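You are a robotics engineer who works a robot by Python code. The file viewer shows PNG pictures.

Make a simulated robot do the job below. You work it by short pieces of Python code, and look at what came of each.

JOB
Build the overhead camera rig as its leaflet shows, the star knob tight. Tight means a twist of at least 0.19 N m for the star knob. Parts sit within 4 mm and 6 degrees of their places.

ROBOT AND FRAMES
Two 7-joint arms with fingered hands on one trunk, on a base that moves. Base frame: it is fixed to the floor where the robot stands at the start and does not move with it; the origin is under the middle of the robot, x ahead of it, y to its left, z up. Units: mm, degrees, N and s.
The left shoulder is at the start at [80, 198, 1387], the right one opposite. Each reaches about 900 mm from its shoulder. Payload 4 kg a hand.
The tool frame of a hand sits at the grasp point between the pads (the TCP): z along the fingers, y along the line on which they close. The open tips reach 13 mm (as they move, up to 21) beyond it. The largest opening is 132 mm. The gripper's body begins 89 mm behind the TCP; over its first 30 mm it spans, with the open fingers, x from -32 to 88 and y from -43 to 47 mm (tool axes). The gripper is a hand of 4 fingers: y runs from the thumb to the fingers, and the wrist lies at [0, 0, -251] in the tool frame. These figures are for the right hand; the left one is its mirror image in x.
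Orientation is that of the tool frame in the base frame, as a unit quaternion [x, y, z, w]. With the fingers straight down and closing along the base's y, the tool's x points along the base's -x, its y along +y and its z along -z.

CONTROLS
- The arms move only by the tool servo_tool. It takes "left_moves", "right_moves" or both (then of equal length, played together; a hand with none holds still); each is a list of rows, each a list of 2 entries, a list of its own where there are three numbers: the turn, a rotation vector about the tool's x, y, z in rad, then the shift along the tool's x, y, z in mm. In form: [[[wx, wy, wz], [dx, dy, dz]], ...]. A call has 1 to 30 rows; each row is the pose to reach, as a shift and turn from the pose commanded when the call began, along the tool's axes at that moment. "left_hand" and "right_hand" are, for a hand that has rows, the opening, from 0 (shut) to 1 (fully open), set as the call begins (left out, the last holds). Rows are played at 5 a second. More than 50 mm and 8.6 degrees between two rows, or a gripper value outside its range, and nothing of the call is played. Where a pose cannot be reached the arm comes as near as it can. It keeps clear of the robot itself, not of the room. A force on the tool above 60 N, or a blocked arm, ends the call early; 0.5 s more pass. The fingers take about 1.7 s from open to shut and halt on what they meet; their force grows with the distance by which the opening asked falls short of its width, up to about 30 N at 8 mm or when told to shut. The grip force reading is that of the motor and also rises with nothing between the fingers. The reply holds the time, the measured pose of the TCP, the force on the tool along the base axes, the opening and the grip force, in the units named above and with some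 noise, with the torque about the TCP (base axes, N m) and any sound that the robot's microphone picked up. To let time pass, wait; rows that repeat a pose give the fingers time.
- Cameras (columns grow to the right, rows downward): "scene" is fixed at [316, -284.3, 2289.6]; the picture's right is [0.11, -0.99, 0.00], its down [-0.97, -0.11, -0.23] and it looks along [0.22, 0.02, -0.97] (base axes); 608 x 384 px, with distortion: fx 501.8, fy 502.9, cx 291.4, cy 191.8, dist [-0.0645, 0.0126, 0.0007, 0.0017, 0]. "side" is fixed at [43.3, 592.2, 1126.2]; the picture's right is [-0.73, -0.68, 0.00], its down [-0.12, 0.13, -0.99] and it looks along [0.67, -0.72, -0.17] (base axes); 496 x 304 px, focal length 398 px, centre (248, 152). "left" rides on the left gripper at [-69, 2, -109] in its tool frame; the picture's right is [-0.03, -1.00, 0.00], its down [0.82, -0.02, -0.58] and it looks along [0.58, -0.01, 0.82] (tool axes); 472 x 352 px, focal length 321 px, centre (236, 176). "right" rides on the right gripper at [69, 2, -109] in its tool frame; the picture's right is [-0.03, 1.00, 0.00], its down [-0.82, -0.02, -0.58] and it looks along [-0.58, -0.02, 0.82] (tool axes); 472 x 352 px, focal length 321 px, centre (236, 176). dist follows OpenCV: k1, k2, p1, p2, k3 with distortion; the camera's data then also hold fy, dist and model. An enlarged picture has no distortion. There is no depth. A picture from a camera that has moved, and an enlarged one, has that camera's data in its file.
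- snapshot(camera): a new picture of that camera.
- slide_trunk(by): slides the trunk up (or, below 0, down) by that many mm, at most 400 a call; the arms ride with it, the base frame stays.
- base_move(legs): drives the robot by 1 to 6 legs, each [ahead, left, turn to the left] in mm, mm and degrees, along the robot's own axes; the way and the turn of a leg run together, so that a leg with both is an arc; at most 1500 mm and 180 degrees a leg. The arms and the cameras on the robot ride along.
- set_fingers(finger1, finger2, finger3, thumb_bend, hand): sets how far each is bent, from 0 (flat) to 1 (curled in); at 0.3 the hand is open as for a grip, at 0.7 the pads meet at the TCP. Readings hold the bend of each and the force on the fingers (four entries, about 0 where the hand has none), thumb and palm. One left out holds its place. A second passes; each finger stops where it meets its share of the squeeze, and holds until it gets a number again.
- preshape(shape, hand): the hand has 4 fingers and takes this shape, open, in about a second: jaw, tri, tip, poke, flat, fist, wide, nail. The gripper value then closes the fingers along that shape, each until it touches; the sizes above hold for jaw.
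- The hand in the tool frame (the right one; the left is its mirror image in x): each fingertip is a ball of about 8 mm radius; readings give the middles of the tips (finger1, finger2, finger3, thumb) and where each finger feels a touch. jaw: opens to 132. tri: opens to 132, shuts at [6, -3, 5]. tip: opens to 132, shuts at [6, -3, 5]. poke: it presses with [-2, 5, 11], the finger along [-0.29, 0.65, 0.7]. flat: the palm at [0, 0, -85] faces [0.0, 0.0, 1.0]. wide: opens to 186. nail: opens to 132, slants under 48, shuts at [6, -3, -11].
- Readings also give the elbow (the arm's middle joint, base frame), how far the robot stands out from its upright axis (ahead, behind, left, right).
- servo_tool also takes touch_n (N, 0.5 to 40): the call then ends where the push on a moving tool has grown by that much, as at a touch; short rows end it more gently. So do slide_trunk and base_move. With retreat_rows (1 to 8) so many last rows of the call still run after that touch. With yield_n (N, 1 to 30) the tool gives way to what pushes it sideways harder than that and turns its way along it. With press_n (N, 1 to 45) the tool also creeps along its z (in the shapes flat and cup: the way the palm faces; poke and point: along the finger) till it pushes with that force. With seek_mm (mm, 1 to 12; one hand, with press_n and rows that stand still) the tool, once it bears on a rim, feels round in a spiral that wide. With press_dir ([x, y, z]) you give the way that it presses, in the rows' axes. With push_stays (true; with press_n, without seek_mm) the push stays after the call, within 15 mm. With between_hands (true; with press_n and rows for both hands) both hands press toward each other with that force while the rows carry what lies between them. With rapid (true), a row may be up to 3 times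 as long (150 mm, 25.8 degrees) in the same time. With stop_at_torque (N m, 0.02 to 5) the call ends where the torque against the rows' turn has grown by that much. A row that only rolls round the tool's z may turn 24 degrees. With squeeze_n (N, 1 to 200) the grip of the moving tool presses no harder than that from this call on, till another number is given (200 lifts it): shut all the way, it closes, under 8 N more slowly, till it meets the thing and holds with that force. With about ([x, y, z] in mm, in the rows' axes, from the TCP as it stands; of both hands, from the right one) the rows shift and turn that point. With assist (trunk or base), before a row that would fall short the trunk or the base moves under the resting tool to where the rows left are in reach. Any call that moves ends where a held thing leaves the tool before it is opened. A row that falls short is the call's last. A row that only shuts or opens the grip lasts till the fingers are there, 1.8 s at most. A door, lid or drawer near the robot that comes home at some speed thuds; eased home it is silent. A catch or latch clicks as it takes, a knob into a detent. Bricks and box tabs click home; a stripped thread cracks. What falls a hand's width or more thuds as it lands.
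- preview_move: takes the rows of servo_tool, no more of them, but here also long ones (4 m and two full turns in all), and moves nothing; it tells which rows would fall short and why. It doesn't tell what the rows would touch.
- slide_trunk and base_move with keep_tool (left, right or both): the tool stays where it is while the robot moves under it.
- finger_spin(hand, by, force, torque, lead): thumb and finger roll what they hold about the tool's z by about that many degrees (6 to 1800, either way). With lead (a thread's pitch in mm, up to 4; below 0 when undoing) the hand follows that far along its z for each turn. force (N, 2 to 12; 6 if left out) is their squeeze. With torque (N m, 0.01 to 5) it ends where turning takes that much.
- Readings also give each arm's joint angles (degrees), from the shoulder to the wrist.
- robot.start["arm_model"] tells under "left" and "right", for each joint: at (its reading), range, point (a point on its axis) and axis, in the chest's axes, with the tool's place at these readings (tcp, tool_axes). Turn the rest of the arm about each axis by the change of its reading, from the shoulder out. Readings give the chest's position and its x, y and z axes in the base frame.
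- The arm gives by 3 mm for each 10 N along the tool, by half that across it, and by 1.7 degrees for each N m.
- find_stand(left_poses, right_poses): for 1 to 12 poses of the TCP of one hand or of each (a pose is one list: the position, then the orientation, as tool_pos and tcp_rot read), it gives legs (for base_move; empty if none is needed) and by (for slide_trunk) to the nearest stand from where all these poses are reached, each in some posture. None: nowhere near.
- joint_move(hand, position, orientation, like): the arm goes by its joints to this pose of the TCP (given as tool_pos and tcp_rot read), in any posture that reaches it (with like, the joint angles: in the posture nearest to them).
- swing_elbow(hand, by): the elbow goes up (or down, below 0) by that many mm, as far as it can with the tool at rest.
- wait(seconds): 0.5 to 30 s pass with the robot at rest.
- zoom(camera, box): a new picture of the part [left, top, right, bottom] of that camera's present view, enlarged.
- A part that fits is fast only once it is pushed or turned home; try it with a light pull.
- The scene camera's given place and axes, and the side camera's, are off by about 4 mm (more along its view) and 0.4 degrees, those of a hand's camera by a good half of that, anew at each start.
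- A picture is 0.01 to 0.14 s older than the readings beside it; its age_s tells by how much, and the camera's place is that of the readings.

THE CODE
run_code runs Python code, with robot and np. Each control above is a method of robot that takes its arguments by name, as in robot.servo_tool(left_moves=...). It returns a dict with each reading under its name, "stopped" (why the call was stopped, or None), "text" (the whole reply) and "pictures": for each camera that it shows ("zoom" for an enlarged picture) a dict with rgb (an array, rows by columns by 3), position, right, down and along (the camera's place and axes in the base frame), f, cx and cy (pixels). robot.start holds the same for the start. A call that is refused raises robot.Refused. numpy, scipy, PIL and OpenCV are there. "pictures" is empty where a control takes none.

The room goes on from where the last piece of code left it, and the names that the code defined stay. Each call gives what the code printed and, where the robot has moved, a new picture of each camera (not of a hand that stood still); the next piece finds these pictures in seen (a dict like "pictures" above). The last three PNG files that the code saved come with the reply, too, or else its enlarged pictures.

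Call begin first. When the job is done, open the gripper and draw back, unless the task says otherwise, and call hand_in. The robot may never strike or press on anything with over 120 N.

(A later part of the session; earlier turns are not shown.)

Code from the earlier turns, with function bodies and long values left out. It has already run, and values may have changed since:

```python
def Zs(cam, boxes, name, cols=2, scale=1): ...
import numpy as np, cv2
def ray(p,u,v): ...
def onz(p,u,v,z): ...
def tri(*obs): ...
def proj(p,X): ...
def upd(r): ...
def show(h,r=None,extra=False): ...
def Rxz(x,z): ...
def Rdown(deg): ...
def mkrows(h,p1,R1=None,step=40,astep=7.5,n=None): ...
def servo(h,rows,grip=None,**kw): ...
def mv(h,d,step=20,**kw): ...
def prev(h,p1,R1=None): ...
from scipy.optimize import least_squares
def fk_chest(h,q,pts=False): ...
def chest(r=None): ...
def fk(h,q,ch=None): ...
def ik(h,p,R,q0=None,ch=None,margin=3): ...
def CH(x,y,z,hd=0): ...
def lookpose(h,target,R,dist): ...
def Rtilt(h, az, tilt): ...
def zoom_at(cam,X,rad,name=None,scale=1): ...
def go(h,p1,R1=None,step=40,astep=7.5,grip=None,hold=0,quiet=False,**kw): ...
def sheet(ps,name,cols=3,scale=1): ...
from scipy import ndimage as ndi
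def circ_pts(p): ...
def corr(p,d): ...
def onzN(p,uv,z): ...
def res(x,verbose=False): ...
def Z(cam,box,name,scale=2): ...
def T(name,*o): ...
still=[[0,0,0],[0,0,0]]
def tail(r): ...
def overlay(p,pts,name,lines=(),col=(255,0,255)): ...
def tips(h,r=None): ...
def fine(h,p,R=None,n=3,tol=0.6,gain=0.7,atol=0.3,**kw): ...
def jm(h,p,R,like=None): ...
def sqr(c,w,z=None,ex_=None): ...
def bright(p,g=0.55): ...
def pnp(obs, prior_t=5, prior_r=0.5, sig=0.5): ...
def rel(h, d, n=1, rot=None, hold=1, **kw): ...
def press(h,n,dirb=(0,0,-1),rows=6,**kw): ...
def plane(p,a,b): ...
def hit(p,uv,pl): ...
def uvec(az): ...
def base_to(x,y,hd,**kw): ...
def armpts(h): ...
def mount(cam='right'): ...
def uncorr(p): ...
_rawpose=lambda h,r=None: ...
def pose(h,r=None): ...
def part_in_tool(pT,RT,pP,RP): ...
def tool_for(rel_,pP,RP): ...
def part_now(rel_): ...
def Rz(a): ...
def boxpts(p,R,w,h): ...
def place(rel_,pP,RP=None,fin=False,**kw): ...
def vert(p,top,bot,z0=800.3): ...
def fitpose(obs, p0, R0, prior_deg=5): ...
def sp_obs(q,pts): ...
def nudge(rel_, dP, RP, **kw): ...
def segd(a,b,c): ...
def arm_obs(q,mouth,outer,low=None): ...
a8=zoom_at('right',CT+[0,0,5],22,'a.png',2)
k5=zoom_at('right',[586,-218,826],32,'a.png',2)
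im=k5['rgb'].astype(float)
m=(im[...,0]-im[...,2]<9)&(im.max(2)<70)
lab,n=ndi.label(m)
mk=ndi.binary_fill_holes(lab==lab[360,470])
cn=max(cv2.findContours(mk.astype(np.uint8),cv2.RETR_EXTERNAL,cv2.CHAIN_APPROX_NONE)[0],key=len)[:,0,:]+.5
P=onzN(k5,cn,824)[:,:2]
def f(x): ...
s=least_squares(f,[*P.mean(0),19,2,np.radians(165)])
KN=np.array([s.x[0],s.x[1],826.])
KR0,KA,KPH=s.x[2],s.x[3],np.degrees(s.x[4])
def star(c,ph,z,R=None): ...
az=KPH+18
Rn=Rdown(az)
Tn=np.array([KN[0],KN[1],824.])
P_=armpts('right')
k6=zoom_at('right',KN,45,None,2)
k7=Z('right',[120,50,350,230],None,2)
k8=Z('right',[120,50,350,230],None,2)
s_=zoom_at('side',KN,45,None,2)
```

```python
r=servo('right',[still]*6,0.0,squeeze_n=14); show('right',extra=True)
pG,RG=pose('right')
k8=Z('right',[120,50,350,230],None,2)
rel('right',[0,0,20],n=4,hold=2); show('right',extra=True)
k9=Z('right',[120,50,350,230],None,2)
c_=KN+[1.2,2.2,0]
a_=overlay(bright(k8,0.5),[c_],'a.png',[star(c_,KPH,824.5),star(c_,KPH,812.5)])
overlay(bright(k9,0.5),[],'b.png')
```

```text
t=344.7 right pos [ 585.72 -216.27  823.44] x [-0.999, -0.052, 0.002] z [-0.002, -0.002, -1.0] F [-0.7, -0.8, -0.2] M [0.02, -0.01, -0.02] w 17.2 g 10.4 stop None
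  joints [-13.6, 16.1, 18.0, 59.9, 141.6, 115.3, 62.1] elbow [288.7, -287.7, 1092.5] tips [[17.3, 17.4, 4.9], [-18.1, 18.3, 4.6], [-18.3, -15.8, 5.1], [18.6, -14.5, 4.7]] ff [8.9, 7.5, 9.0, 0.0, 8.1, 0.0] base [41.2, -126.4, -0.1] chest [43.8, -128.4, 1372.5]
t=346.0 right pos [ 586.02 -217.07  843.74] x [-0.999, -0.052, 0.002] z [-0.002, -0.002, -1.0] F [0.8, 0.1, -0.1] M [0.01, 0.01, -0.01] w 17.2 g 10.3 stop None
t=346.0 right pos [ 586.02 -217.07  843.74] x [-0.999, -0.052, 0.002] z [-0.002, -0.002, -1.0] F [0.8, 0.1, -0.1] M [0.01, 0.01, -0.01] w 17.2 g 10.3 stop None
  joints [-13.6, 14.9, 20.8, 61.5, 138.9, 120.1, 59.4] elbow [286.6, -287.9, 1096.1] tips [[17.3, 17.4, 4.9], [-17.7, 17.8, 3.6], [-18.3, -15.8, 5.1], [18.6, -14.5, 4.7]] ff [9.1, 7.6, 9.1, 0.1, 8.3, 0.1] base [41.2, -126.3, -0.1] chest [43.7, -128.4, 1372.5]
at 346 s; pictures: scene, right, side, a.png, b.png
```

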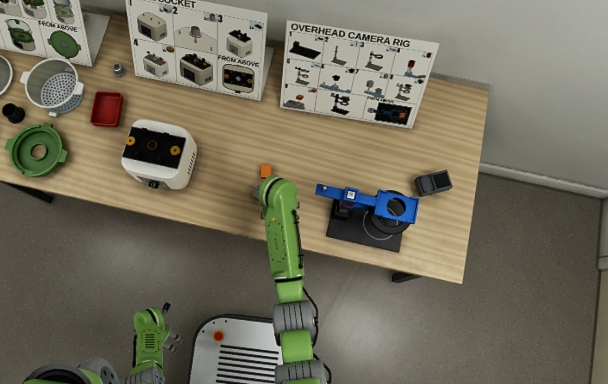

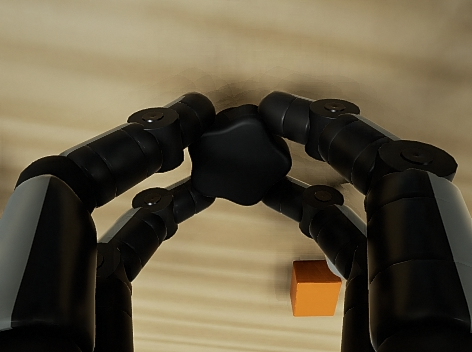

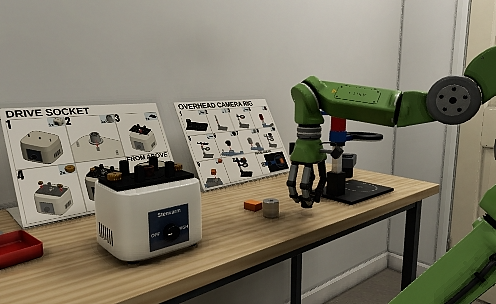

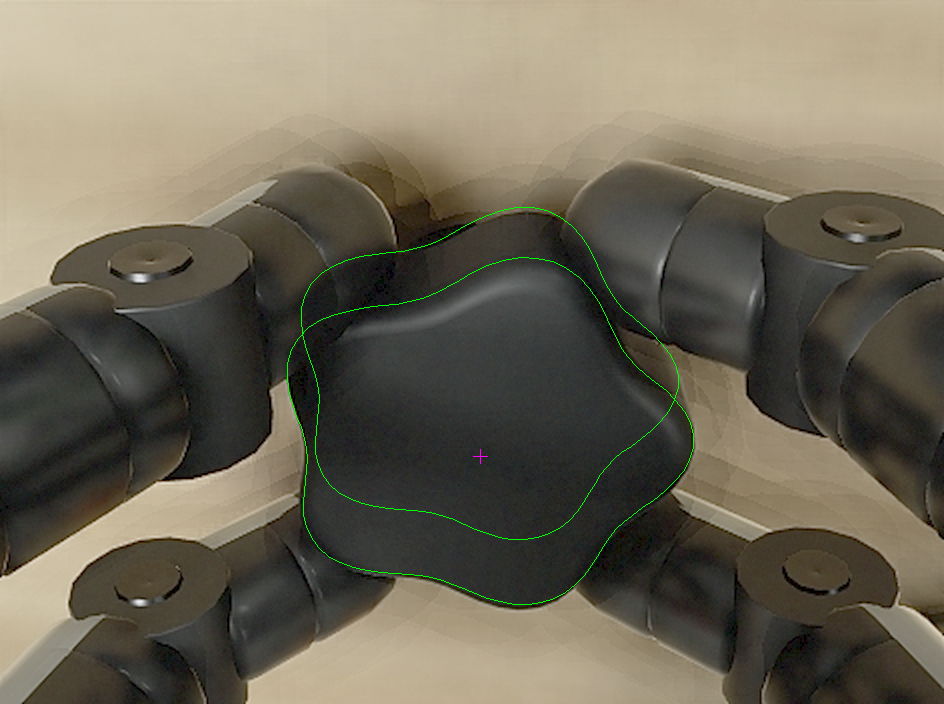

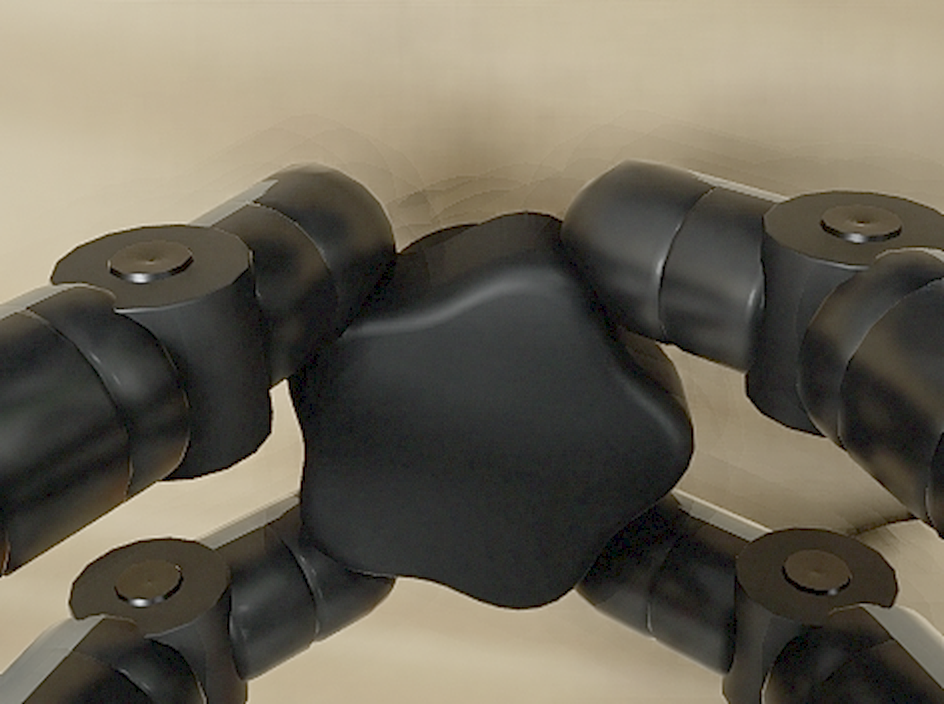

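```python
KB=part_in_tool(pG,RG,np.array([c_[0]+0.3,c_[1],800.3]),Rz(0)); print(KB[0])
STUD=onz(a8,470,367,1081); print('stud',STUD)
cs=[onz(a8,u_,v_,1070) for u_,v_ in [(187,74),(725,49),(736,577),(217,598)]]; print(np.mean(cs,0),[np.degrees(np.arctan2(*(cs[i]-cs[(i+1)%4])[1::-1])).round(1) for i in range(4)])
go('right',[600,-200,900],None,step=20)
go('right',[610,-200,1100],None,step=30)
r=upd(robot.slide_trunk(by=35)); show('right',extra=True); print(r['trunk travel left (down, up)'])
def knob_pose(pB,az):
    R=Rdown(az); return np.array(pB,float)-R.apply(KB[0]),R
p,R=knob_pose([STUD[0],-220,1102],264); prev('right',p,R); go('right',p,R,hold=1)
p,R=knob_pose(STUD+[0,0,20],264); prev('right',p,R)
```

```text
[-1.39  1.33 23.14]
stud [ 609.12 -394.92 1081.  ]
[ 609.34 -395.32 1070.  ] [np.float64(-6.2), np.float64(-96.3), np.float64(173.6), np.float64(82.9)]
t=347.3 right pos [ 599.72 -199.04  899.74] x [-0.999, -0.054, 0.002] z [-0.002, -0.002, -1.0] F [-1.0, -0.3, 0.0] M [-0.05, -0.01, 0.0] w 17.2 g 10.0 stop None
t=349.2 right pos [ 610.64 -201.57 1100.68] x [-0.999, -0.052, 0.0] z [0.0, -0.002, -1.0] F [0.2, -0.1, -0.3] M [0.0, -0.02, 0.0] w 17.1 g 9.8 stop None
t=350.2 right pos [ 610.64 -201.67 1134.88] x [-0.999, -0.052, 0.0] z [0.0, -0.002, -1.0] F [0.5, 0.6, -0.4] M [-0.02, 0.03, 0.0] w 17.1 g 9.9 stop None
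  joints [-14.5, 16.4, 70.9, 29.8, 108.9, 160.4, 30.4] elbow [330.0, -272.5, 1280.4] tips [[17.3, 17.4, 4.9], [-17.8, 16.9, 4.5], [-18.3, -15.8, 5.1], [18.8, -13.7, 5.0]] ff [11.2, 9.5, 10.5, 0.1, 9.7, 0.1] base [41.2, -126.4, -0.1] chest [44.6, -128.4, 1412.4]
[-823.0, 17.0]
every row is in reach
right fingertips at the last pose, as now bent (base frame): [[593.0, -237.0, 1120.0], [596.0, -201.0, 1120.0], [629.0, -205.0, 1120.0], [623.0, -241.0, 1120.0]]
t=353.1 right pos [ 610.38 -220.67 1124.36] x [-0.107, -0.994, -0.004] z [-0.001, 0.004, -1.0] F [0.3, -0.2, 0.6] M [0.0, 0.04, 0.0] w 17.0 g 9.9 stop None
every row is in reach
right fingertips at the last pose, as now bent (base frame): [[594.0, -413.0, 1120.0], [597.0, -377.0, 1120.0], [630.0, -380.0, 1120.0], [624.0, -417.0, 1120.0]]
at 353 s; pictures: scene, right, left, side
```

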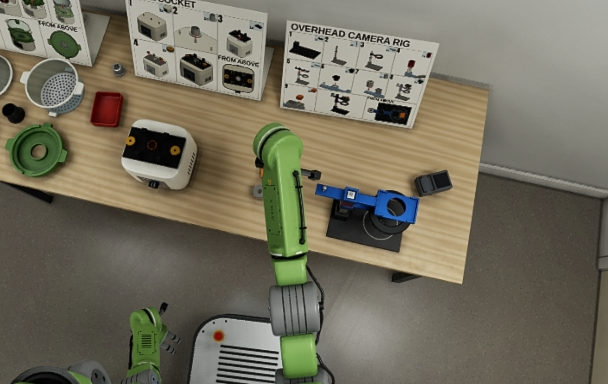

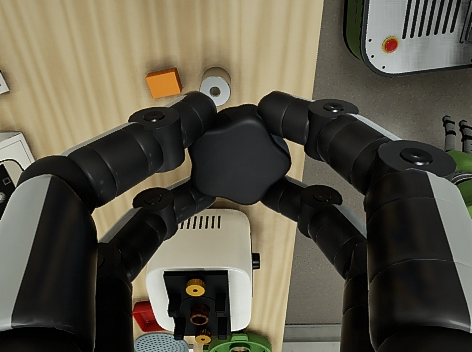

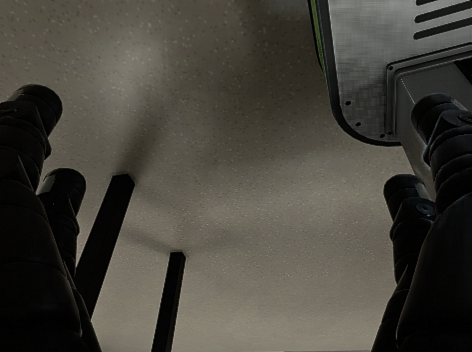

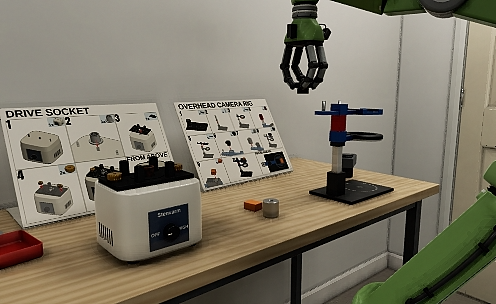

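```python
p,R=knob_pose(STUD+[0,0,20],264); go('right',p,R,step=25,hold=2)
p,R=knob_pose(STUD+[0,0,5],264); go('right',p,R,step=5,hold=2,touch_n=3); show('right',extra=True)
def knob_ov(name,ph,dx=0,dy=0):
    q=Z('right',[130,30,340,220],None,2); p,R=pose('right'); b=p+R.apply(KB[0]+[dx,dy,0])
    overlay(bright(q,0.55),[],name,[star(b,ph,b[2]+24.2),star(b,ph,b[2]+12.2),sqr([STUD[0],STUD[1],1070],34),sqr([STUD[0],STUD[1],1070],24)]); print('knob bottom',b); return q
n1=knob_ov('a.png',KPH+264-182.8)
t3s=zoom_at('side',STUD+[0,0,5],35,None,2); overlay(bright(t3s,0.6),[STUD],'b.png')
```

```text
t=355.6 right pos [ 610.4  -397.49 1125.47] x [-0.102, -0.995, 0.003] z [-0.003, -0.003, -1.0] F [-0.6, 0.8, -1.2] M [0.01, 0.0, 0.01] w 16.4 g 10.2 stop None
t=357.4 right pos [ 611.76 -396.31 1109.01] x [-0.106, -0.994, 0.001] z [0.004, -0.002, -1.0] F [0.7, -0.3, 0.2] M [-0.01, 0.0, -0.04] w 16.4 g 9.3 stop None
t=357.4 right pos [ 611.76 -396.31 1109.01] x [-0.106, -0.994, 0.001] z [0.004, -0.002, -1.0] F [0.7, -0.3, 0.2] M [-0.01, 0.0, -0.04] w 16.4 g 9.3 stop None
  joints [7.9, 9.6, 81.9, 19.1, 123.8, 142.9, -58.1] elbow [312.3, -355.8, 1286.2] tips [[18.3, 16.5, 5.1], [-17.8, 16.9, 4.5], [-18.3, -15.8, 5.1], [18.8, -13.7, 5.0]] ff [11.7, 10.5, 11.8, 0.0, 11.5, 0.0] base [41.2, -126.4, -0.1] chest [42.9, -129.2, 1412.0]
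knob bottom [ 610.68 -394.82 1085.86]
at 357 s; pictures: scene, right, side, a.png, b.png
```

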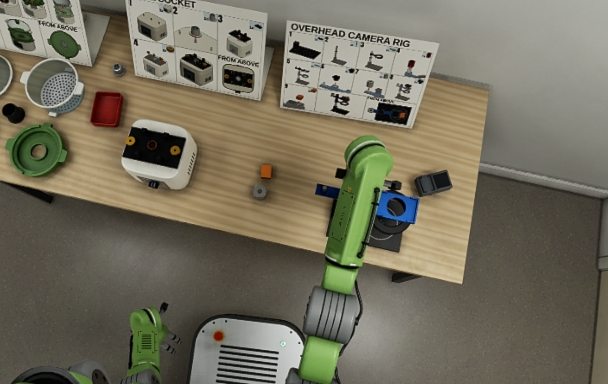

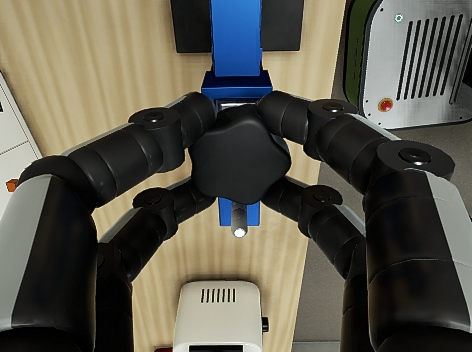

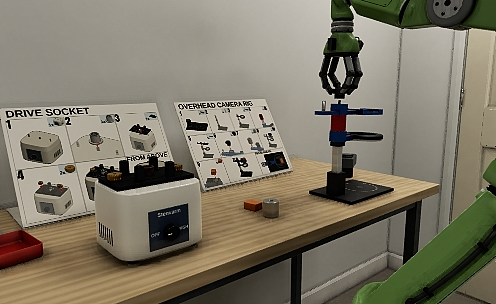

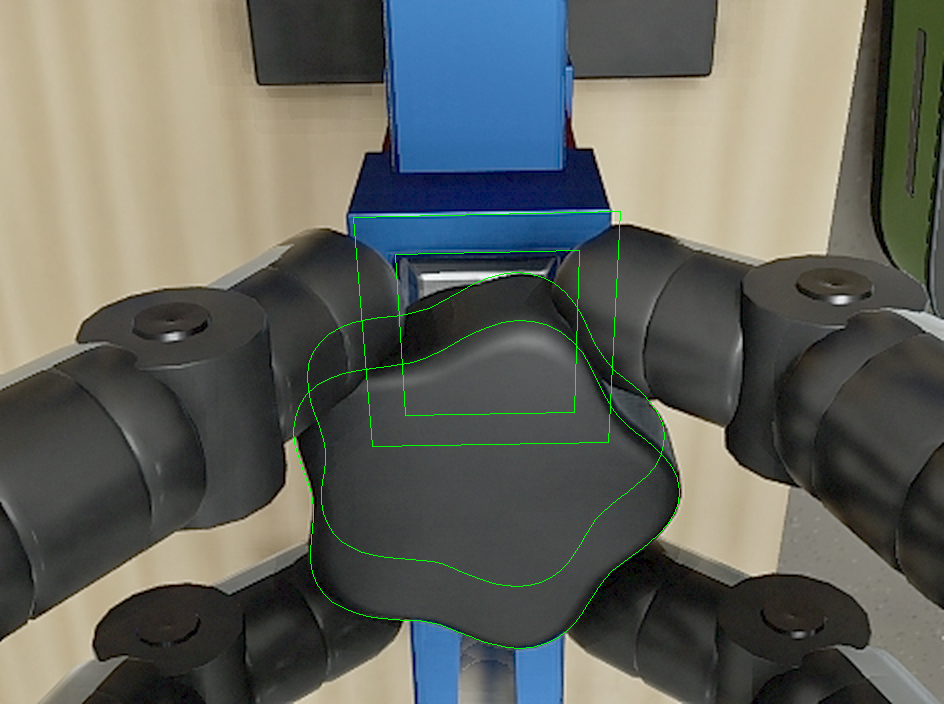

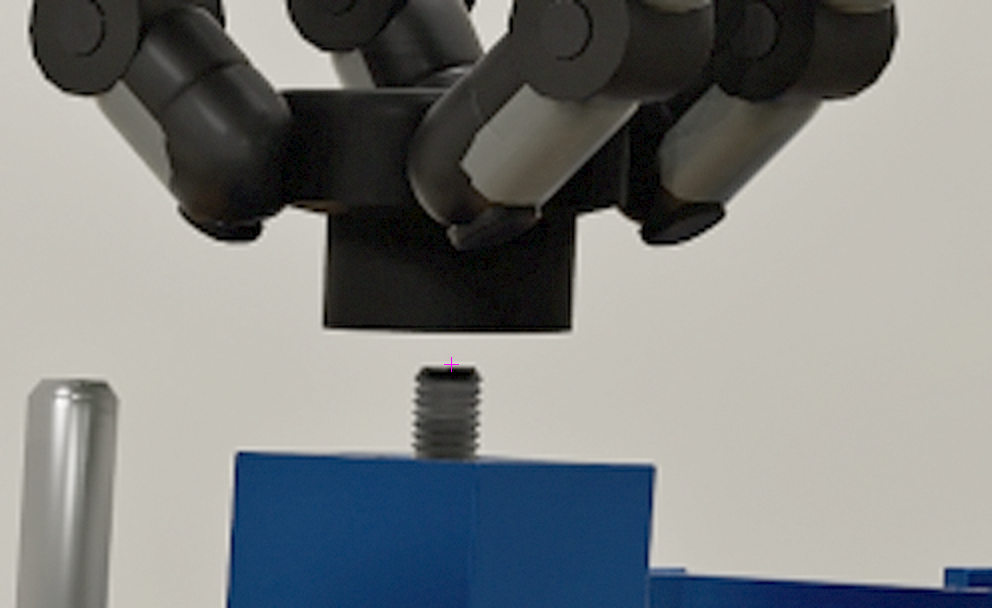

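```python
def knob_side(name=None):
    q=zoom_at('side',STUD+[0,0,5],35,None,2); return overlay(bright(q,0.6),[STUD],name)
r=rel('right',[-0.3,0.2,-12],n=12,hold=1,touch_n=2.5)
knob_side('b.png'); print(tail(r))
```

```text
t=360.5 right pos [ 611.06 -397.11 1098.21] x [-0.106, -0.994, 0.001] z [0.004, -0.002, -1.0] F [0.4, -0.1, -0.4] M [0.0, -0.01, 0.0] w 16.5 g 12.2 stop stopped in row 13 (right hand): the force on the tool changed by as much as was asked; the commanded pose now lies on the row's line, as far along as the tool got
stopped in row 13 (right hand): the force on the tool changed by as much as was asked; the commanded pose now lies on the row's line, as far along as the tool got
at 360 s; pictures: scene, right, side, b.png
```

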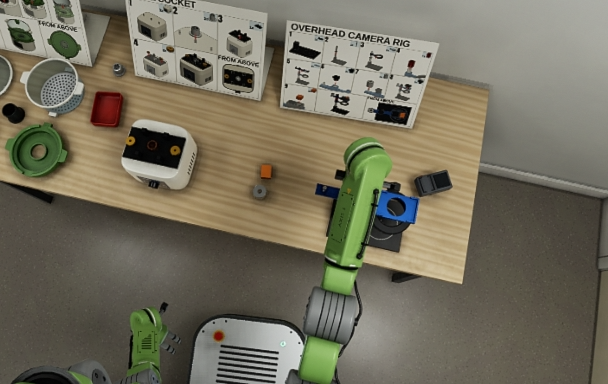

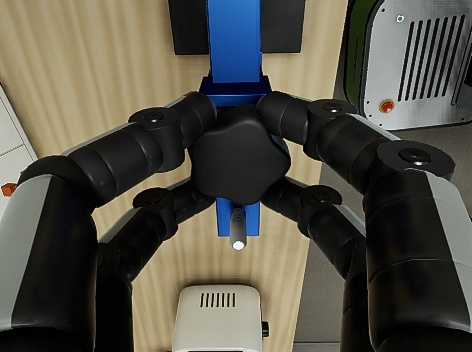

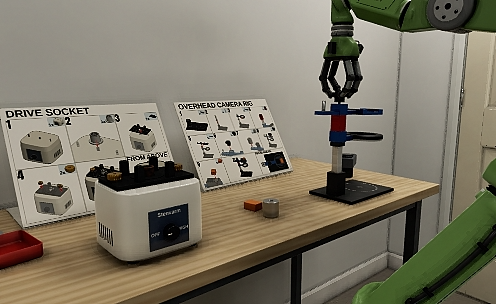

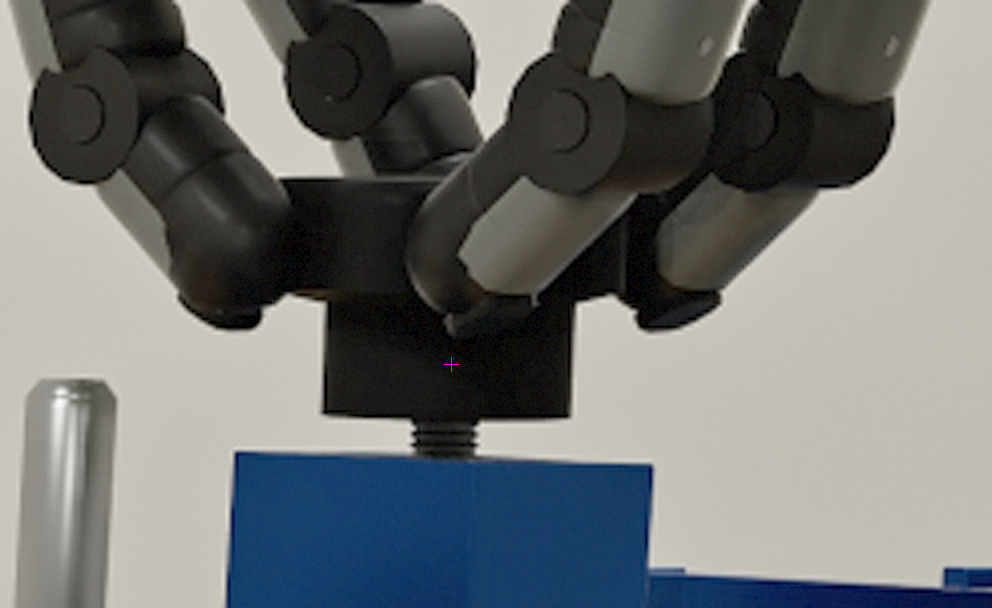

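```python
def turn(deg,stepdeg=8,about=None,hold=1,pitch=0,**kw):
    n=int(np.ceil(abs(deg)/stepdeg))
    rows=[[[0,0,float(np.radians(deg)*k/n)],[0,0,pitch*deg/360*k/n]] for k in range(1,n+1)]
    if about is not None: kw['about']=[float(x) for x in about]
    r=servo('right',rows+[rows[-1]]*hold,**kw); show('right'); print('   q',r['right_joint angles'],'ff',r['right_finger forces'],tail(r)); return r
def gap_img():
    q=Z('side',[326,94,352,112],None,1); return bright(q,0.6)['rgb']
G0=gap_img()
r=turn(104,about=[KB[0][0],KB[0][1],0],press_n=4,stop_at_torque=0.15)
G1=gap_img()
if not r['stopped']: r=turn(104,about=[KB[0][0],KB[0][1],0],press_n=4,stop_at_torque=0.15)
G2=gap_img(); sheet([G0,G1,G2],'b.png',3)
```

```text
t=363.8 right pos [ 607.41 -395.69 1099.15] x [-0.939, 0.343, -0.004] z [0.004, -0.001, -1.0] F [-0.5, 0.1, 4.2] M [0.02, 0.04, 0.03] w 17.2 g 14.4 stop None
   q [7.9, 11.2, 63.5, 43.3, 107.1, 162.6, 29.0] ff [16.6, 14.6, 17.2, 0.0, 17.0, 0.0] 
t=367.1 right pos [ 607.27 -393.29 1097.18] x [0.564, 0.826, 0.0] z [0.0, 0.0, -1.0] F [0.8, -0.6, 4.0] M [0.01, -0.03, 0.05] w 17.2 g 14.1 stop None
   q [7.6, 12.0, 61.7, 44.7, 104.8, 165.1, 131.2] ff [16.7, 15.3, 17.2, 0.0, 16.8, 0.0]
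at 367 s; pictures: scene, right, side, b.png
```

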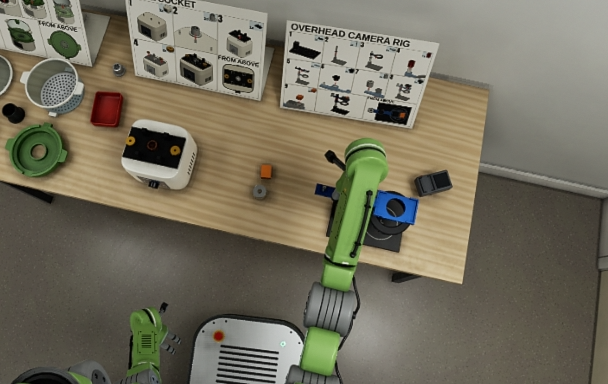

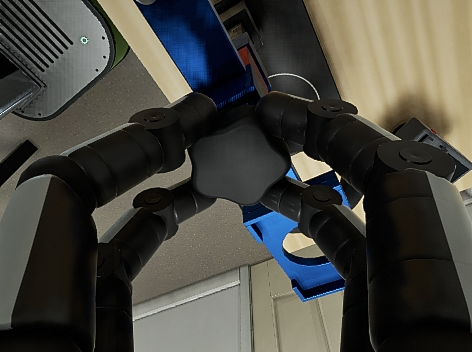

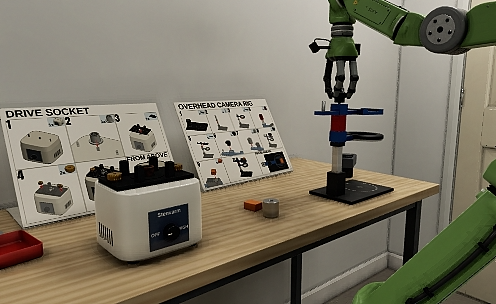

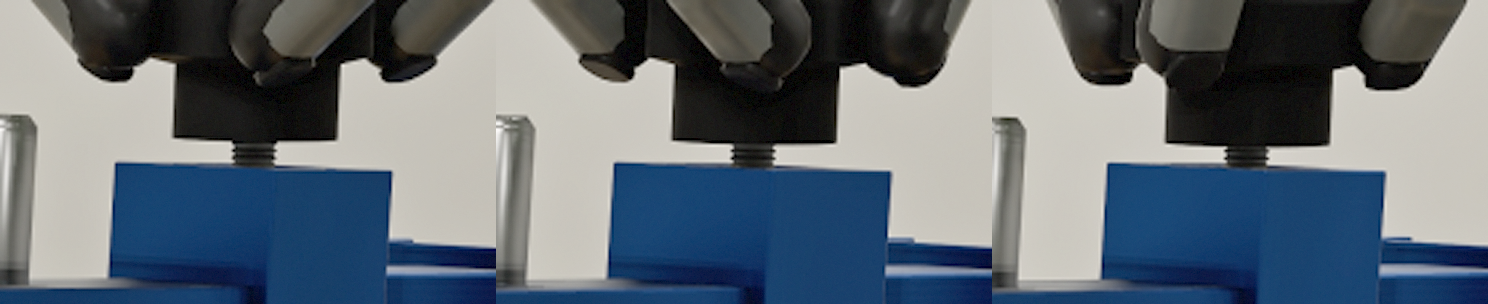

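```python
AB=[KB[0][0],KB[0][1],0]
r=servo('right',[still]*2,0.35); show('right')
r=turn(-144,about=AB,hold=0,touch_n=6) 
r=turn(-144,about=AB,hold=2,touch_n=6)
n2=knob_ov('a.png',KPH+264-182.8-208+288)
knob_side('b.png');
```

```text
t=369.0 right pos [ 607.47 -393.27 1097.22] x [0.562, 0.827, 0.001] z [-0.001, 0.002, -1.0] F [0.1, 0.6, -0.6] M [0.03, -0.02, -0.01] w 47.4 g 0.0 stop None
t=373.0 right pos [ 607.17 -396.24 1096.28] x [-0.939, -0.343, -0.0] z [0.0, 0.0, -1.0] F [0.1, 0.1, -0.9] M [0.01, 0.04, 0.01] w 47.4 g 0.1 stop None
   q [8.1, 7.8, 83.7, 16.7, 127.4, 138.4, 9.1] ff [0.0, 0.0, 0.0, 0.0, 0.0, 0.0] 
t=377.4 right pos [ 611.06 -394.88 1095.54] x [0.961, -0.277, 0.002] z [0.002, -0.0, -1.0] F [-1.1, 0.1, -0.4] M [-0.01, 0.02, 0.02] w 47.4 g 0.1 stop None
   q [7.7, 8.8, 83.7, 15.6, 127.6, 137.9, -134.2] ff [0.0, 0.0, 0.1, 0.1, 0.0, 0.1] 
knob bottom [ 609.39 -395.78 1072.4 ]
at 377 s; pictures: scene, right, side, a.png, b.png
```

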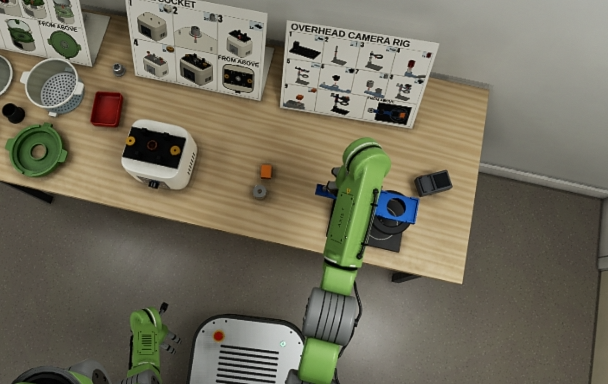

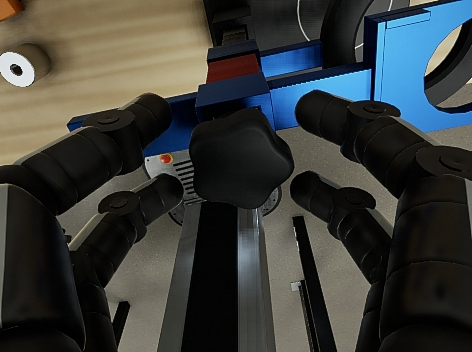

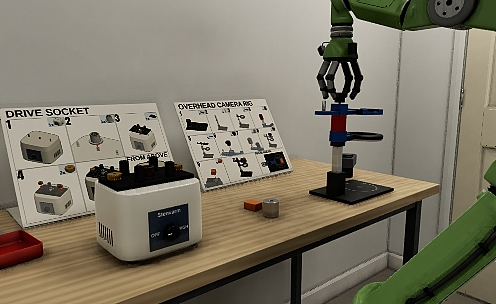

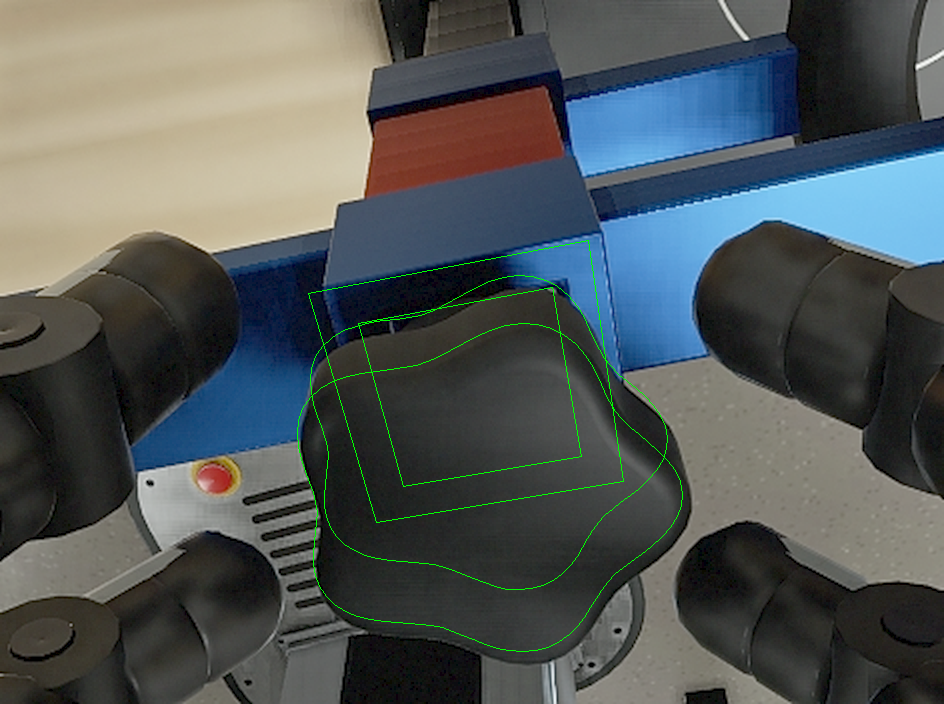

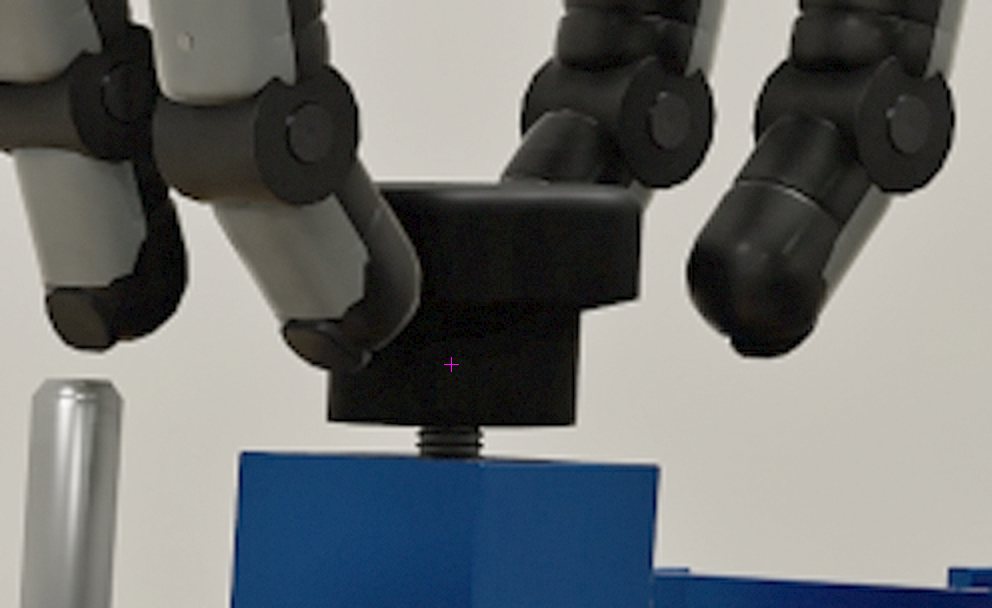

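```python
rel('right',[0,0,2],n=1,hold=1)
r=servo('right',[still]*10,0.0,squeeze_n=14); show('right',extra=True)
G0=gap_img()
r=turn(144,about=AB,press_n=3,stop_at_torque=0.15); G1=gap_img()
if not r['stopped']: r=turn(144,about=AB,press_n=3,stop_at_torque=0.15)
G2=gap_img(); sheet([G0,G1,G2],'b.png',3)
```

```text
t=377.9 right pos [ 610.86 -394.78 1097.84] x [0.961, -0.277, 0.002] z [0.002, -0.0, -1.0] F [-0.1, -0.3, 0.6] M [-0.01, 0.0, 0.03] w 47.4 g 0.0 stop None
t=382.0 right pos [ 611.68 -392.92 1096.58] x [0.96, -0.279, 0.0] z [0.0, -0.0, -1.0] F [-0.5, -1.2, 0.4] M [0.01, 0.02, -0.04] w 18.3 g 13.8 stop None
  joints [7.6, 9.0, 83.8, 15.2, 127.3, 138.3, -134.2] elbow [308.9, -351.9, 1289.7] tips [[18.2, 17.4, 4.0], [-17.7, 19.3, 5.4], [-17.7, -16.2, 4.7], [19.1, -13.9, 4.5]] ff [10.9, 11.7, 11.9, 0.0, 9.7, 0.0] base [41.2, -126.4, -0.1] chest [43.8, -128.6, 1409.9]
t=386.1 right pos [ 609.5  -395.45 1097.25] x [-0.941, -0.337, -0.01] z [0.01, -0.0, -1.0] F [0.6, -0.9, 3.0] M [0.06, -0.02, 0.0] w 18.4 g 14.5 stop None
   q [7.9, 11.8, 61.7, 45.3, 104.6, 165.2, -13.1] ff [13.1, 12.2, 15.6, 0.1, 11.1, 0.1] 
t=390.2 right pos [ 609.61 -391.66 1095.36] x [0.566, 0.825, 0.002] z [0.005, -0.002, -1.0] F [0.3, -2.0, 3.3] M [-0.05, 0.03, 0.09] w 18.3 g 14.1 stop None
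   q [7.4, 11.8, 61.8, 45.1, 104.5, 165.1, 131.5] ff [13.2, 13.1, 16.2, 0.0, 10.8, 0.1]
at 390 s; pictures: scene, right, side, b.png
```

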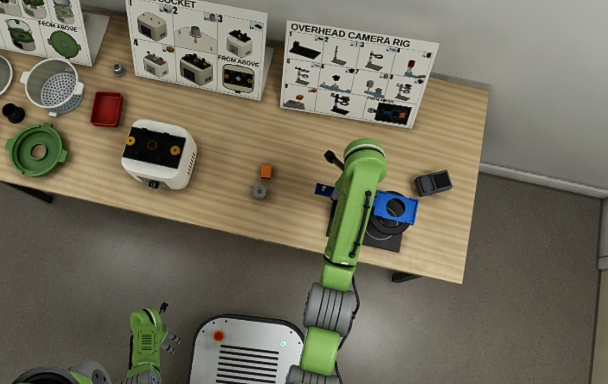

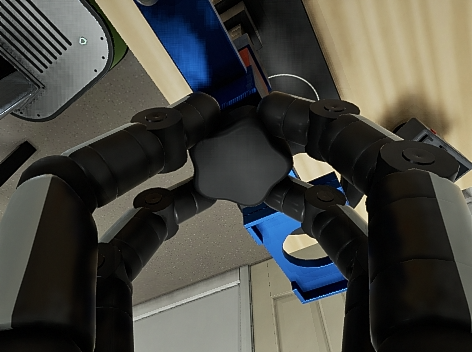

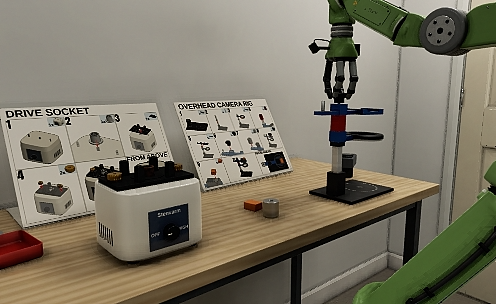

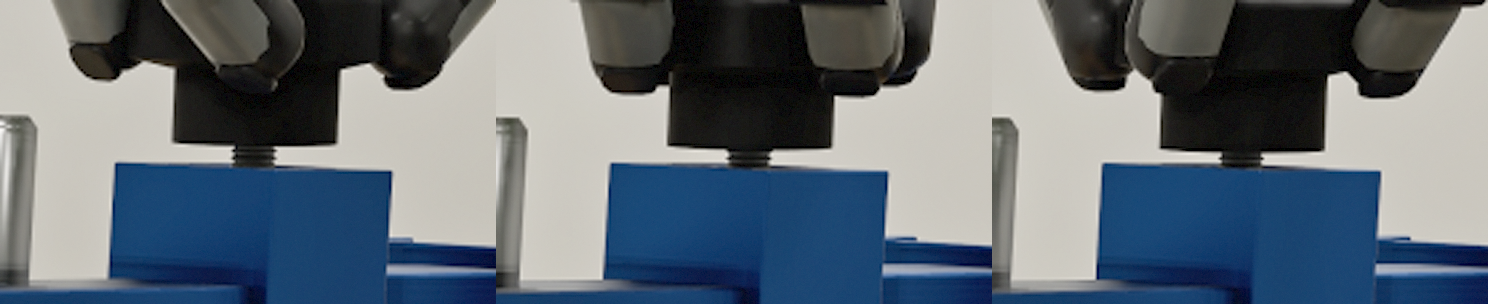

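```python
def regrip(shift=(0,0,1.0),back=288,sq=14):
    servo('right',[still]*2,0.35)
    rel('right',shift,n=1,hold=0)
    turn(-back/2,about=AB,hold=0,touch_n=6); turn(-back/2,about=AB,hold=2,touch_n=6)
    r=servo('right',[still]*10,0.0,squeeze_n=sq); show('right',extra=True); return r
Gs=[]
regrip((-0.5,-1.2,1.0)); Gs.append(gap_img())
r=turn(144,about=AB,press_n=3,stop_at_torque=0.15); Gs.append(gap_img())
if not r['stopped']: r=turn(144,about=AB,press_n=3,stop_at_torque=0.15); Gs.append(gap_img())
sheet(Gs,'b.png',3)
```

```text
t=392.0 right pos [ 609.01 -392.15 1097.06] x [0.56, 0.829, 0.002] z [0.005, -0.002, -1.0] F [0.3, 0.1, 0.7] M [-0.03, 0.02, 0.04] w 47.0 g 0.1 stop None
t=396.0 right pos [ 608.9  -396.42 1095.16] x [-0.941, -0.339, 0.002] z [-0.002, 0.002, -1.0] F [-0.4, 0.3, -0.2] M [0.01, 0.0, 0.0] w 47.0 g 0.0 stop None
   q [8.1, 8.0, 84.9, 14.5, 128.4, 137.1, 10.3] ff [0.0, 0.0, 0.0, 0.0, 0.0, 0.1] 
t=400.2 right pos [ 611.2  -393.2  1096.32] x [0.962, -0.271, 0.002] z [0.002, -0.002, -1.0] F [0.0, -0.9, -0.8] M [-0.01, -0.01, -0.01] w 47.0 g 0.0 stop None
   q [7.5, 8.7, 83.8, 15.0, 128.0, 137.1, -133.7] ff [0.1, 0.1, 0.0, 0.0, 0.1, 0.0] 
t=403.2 right pos [ 610.94 -393.46 1096.12] x [0.962, -0.273, 0.002] z [0.002, -0.002, -1.0] F [0.1, 1.0, 0.0] M [-0.01, 0.0, 0.01] w 19.1 g 10.3 stop None
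  joints [7.5, 8.7, 83.9, 15.0, 128.1, 137.0, -133.6] elbow [308.4, -352.4, 1291.9] tips [[18.5, 17.5, 4.0], [-18.8, 18.4, 3.4], [-17.8, -14.0, 4.9], [19.3, -13.9, 4.9]] ff [8.0, 7.7, 7.2, 0.0, 7.2, 0.0] base [41.2, -126.4, -0.1] chest [44.1, -129.8, 1412.7]
t=407.5 right pos [ 608.29 -396.73 1095.1 ] x [-0.942, -0.335, -0.002] z [0.002, -0.002, -1.0] F [-1.2, -1.1, 4.2] M [0.02, 0.04, 0.03] w 19.1 g 14.2 stop None
   q [7.9, 11.9, 61.2, 45.1, 105.6, 163.9, -12.0] ff [13.9, 13.5, 11.9, 0.0, 12.2, 0.1] 
t=411.8 right pos [ 609.75 -393.15 1094.07] x [0.562, 0.827, 0.004] z [0.006, 0.001, -1.0] F [-0.4, 0.2, 2.3] M [-0.04, -0.02, 0.05] w 19.4 g 14.3 stop None
   q [7.6, 12.0, 60.1, 46.6, 104.7, 165.1, 131.2] ff [13.4, 13.9, 12.9, 0.0, 13.3, 0.1]
at 412 s; pictures: scene, side, b.png
```

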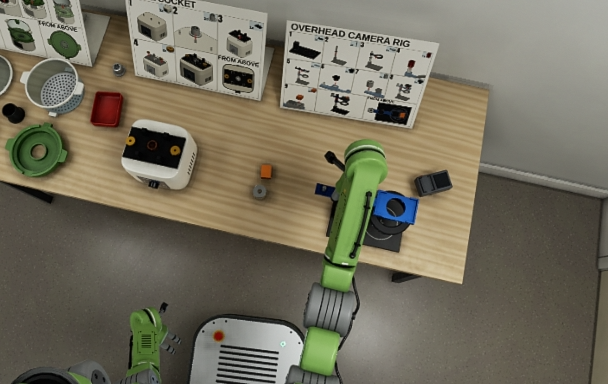

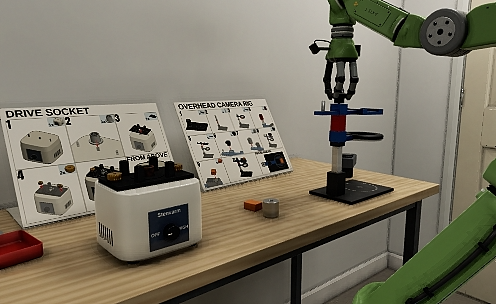

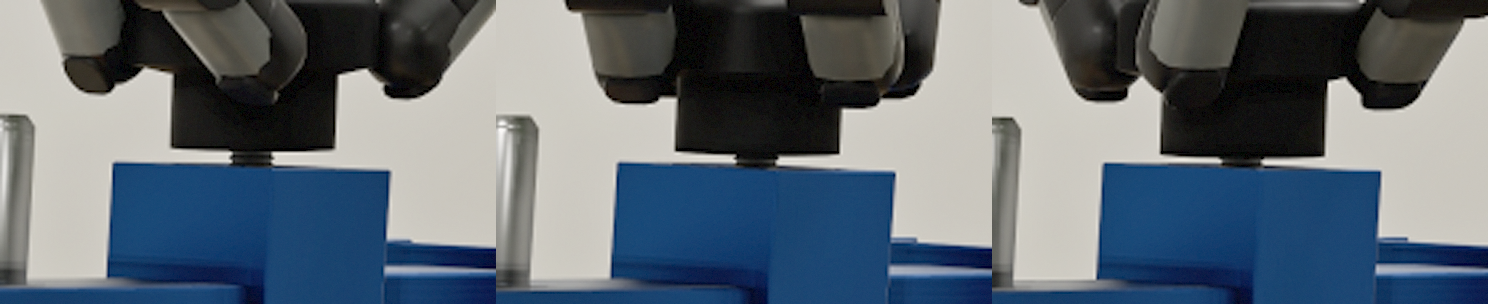

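```python
Gs=[]
regrip((0,0,1.8)); Gs.append(gap_img())
r=turn(144,about=AB,press_n=3,stop_at_torque=0.12); Gs.append(gap_img())
if not r['stopped']: r=turn(144,stepdeg=6,about=AB,press_n=3,stop_at_torque=0.12); Gs.append(gap_img())
sheet(Gs,'b.png',3)
```

```text
t=414.0 right pos [ 609.46 -393.35 1095.5 ] x [0.562, 0.827, 0.003] z [0.004, 0.0, -1.0] F [-1.0, -0.4, 0.0] M [0.01, -0.02, -0.01] w 45.1 g 0.1 stop None
t=418.4 right pos [ 608.74 -397.21 1095.25] x [-0.94, -0.341, -0.007] z [0.005, 0.007, -1.0] F [-0.5, -0.5, 0.8] M [0.0, 0.0, 0.04] w 45.1 g 0.1 stop None
   q [8.1, 7.4, 84.4, 15.7, 128.8, 136.7, 10.4] ff [0.1, 0.0, 0.0, 0.1, 0.0, 0.0] 
t=422.6 right pos [ 612.09 -394.1  1095.41] x [0.96, -0.279, 0.001] z [0.003, 0.006, -1.0] F [-0.2, 0.4, 0.0] M [0.0, 0.01, 0.0] w 45.1 g 0.1 stop None
   q [7.7, 8.7, 84.3, 14.0, 129.1, 136.1, -132.7] ff [0.0, 0.2, 0.0, 0.0, 0.1, 0.0] 
t=425.6 right pos [ 611.59 -394.4  1094.91] x [0.96, -0.279, 0.001] z [0.003, 0.006, -1.0] F [0.1, 0.3, -0.8] M [0.01, -0.01, 0.05] w 16.0 g 9.5 stop None
  joints [7.8, 8.5, 84.5, 14.0, 129.1, 136.0, -132.7] elbow [311.2, -354.9, 1293.2] tips [[17.7, 18.5, 4.1], [-18.2, 19.9, 4.5], [-17.7, -15.8, 5.2], [18.6, -13.9, 4.8]] ff [8.1, 10.2, 7.7, 0.0, 10.0, 0.1] base [41.2, -126.4, -0.1] chest [45.0, -130.4, 1412.7]
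t=429.8 right pos [ 609.06 -397.85 1093.31] x [-0.941, -0.339, -0.003] z [0.005, -0.003, -1.0] F [0.4, -0.4, 3.7] M [-0.01, 0.04, 0.04] w 15.8 g 14.0 stop None
   q [7.9, 11.3, 62.0, 44.6, 107.7, 161.7, -10.1] ff [13.0, 13.4, 13.2, 0.1, 13.1, 0.0] 
t=435.0 right pos [ 608.75 -392.96 1093.37] x [0.562, 0.827, 0.004] z [0.003, 0.004, -1.0] F [0.1, -0.7, 2.1] M [0.03, -0.02, 0.04] w 15.7 g 13.9 stop None
   q [7.7, 12.0, 59.6, 47.0, 104.8, 165.2, 131.0] ff [14.9, 14.7, 15.2, 0.0, 12.9, 0.0]
at 435 s; pictures: scene, right, side, b.png
```

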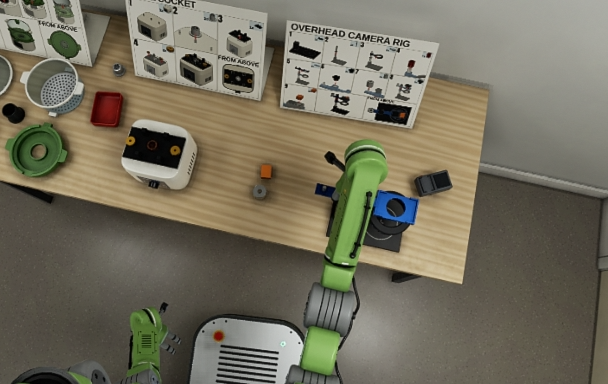

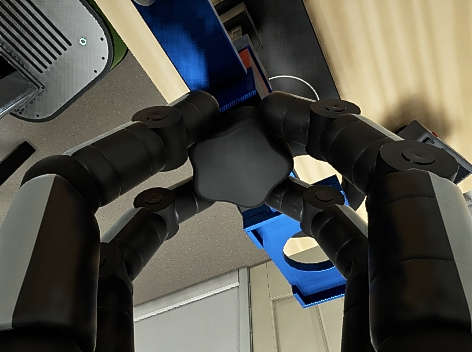

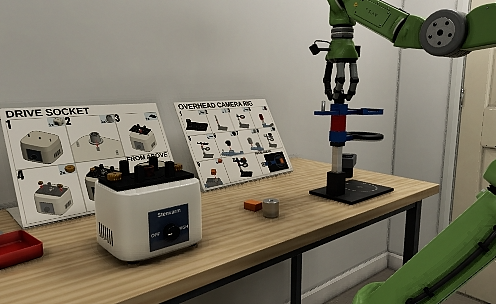

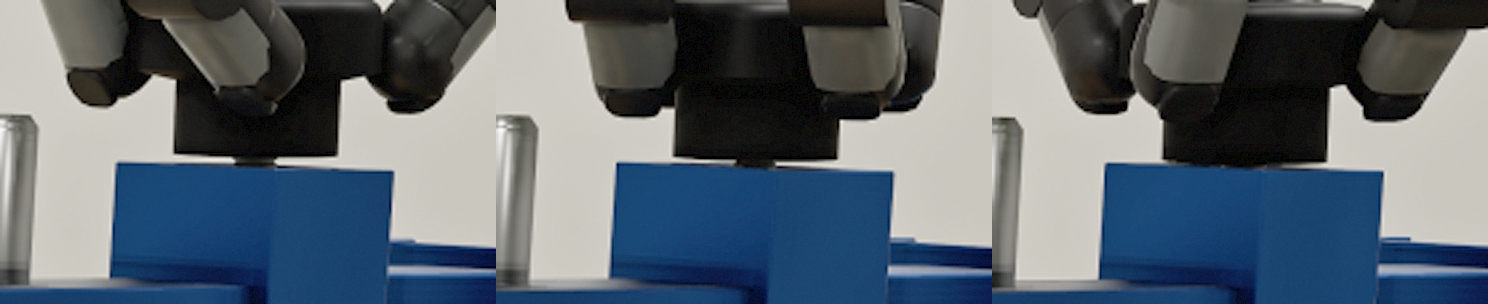

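```python
Gs=[]
regrip((0,0,1.8),sq=22); Gs.append(gap_img())
for i in range(3):
    r=turn(90,stepdeg=4,about=AB,press_n=3,stop_at_torque=0.12); Gs.append(gap_img())
    if r['stopped']: break
sheet(Gs,'b.png',2)
r=upd(robot.wait(seconds=1.5)); show('right')
```

```text
t=436.8 right pos [ 608.85 -393.47 1092.91] x [0.558, 0.83, 0.005] z [0.005, 0.003, -1.0] F [-0.9, -0.5, -0.3] M [-0.01, 0.02, -0.03] w 46.4 g 0.2 stop None
t=440.8 right pos [ 607.61 -396.57 1093.38] x [-0.94, -0.341, -0.0] z [0.0, 0.0, -1.0] F [0.3, 0.1, 0.4] M [0.01, 0.02, 0.05] w 46.4 g 0.1 stop None
   q [8.0, 7.6, 84.1, 15.6, 128.6, 136.6, 10.4] ff [0.1, 0.0, 0.0, 0.1, 0.1, 0.0] 
t=445.0 right pos [ 611.94 -394.09 1093.03] x [0.96, -0.279, -0.001] z [0.001, 0.004, -1.0] F [-0.1, 0.2, 0.4] M [0.02, 0.0, -0.02] w 46.4 g 0.2 stop None
   q [7.7, 8.7, 84.1, 14.4, 128.7, 136.6, -133.1] ff [0.1, 0.0, 0.1, 0.1, 0.0, 0.0] 
t=448.4 right pos [ 611.34 -394.74 1092.44] x [0.96, -0.281, -0.002] z [-0.002, 0.002, -1.0] F [-0.6, -1.5, -0.3] M [-0.01, 0.01, -0.01] w 18.7 g 21.5 stop None
  joints [7.7, 8.7, 84.1, 14.4, 128.7, 136.5, -132.9] elbow [312.2, -355.0, 1290.1] tips [[17.4, 16.5, 3.6], [-17.9, 17.2, 4.2], [-18.8, -16.0, 3.3], [18.7, -13.3, 3.8]] ff [18.6, 19.5, 18.6, 0.1, 15.5, 0.0] base [41.2, -126.4, -0.1] chest [45.3, -129.2, 1411.1]
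t=453.6 right pos [ 610.37 -396.4  1091.79] x [-0.277, -0.961, -0.004] z [0.002, 0.004, -1.0] F [-0.4, 0.5, 1.1] M [0.02, 0.02, 0.05] w 18.7 g 22.3 stop None
   q [8.0, 9.8, 70.3, 33.9, 117.6, 151.1, -54.7] ff [19.9, 20.1, 20.3, 0.0, 16.6, 0.1] 
t=458.6 right pos [ 608.05 -395.78 1091.21] x [-0.961, 0.277, -0.003] z [0.005, 0.003, -1.0] F [0.1, -0.4, 3.5] M [0.04, -0.01, 0.05] w 18.7 g 21.7 stop None
   q [7.9, 11.7, 60.2, 46.8, 104.8, 165.1, 22.8] ff [21.1, 20.7, 22.0, 0.1, 17.3, 0.0] 
t=463.6 right pos [ 609.57 -394.72 1091.06] x [0.273, 0.962, -0.001] z [0.001, -0.002, -1.0] F [0.1, -1.4, 2.3] M [-0.02, -0.04, 0.07] w 18.8 g 22.3 stop None
   q [7.6, 12.0, 60.0, 46.5, 104.6, 165.1, 112.9] ff [21.5, 21.2, 22.3, 0.0, 17.4, 0.1] 
t=465.1 right pos [ 609.47 -394.72 1091.06] x [0.273, 0.962, -0.001] z [0.001, -0.002, -1.0] F [0.0, -1.3, 3.0] M [-0.02, 0.0, 0.04] w 18.8 g 21.8 stop None
at 465 s; pictures: scene, right, side, b.png
```

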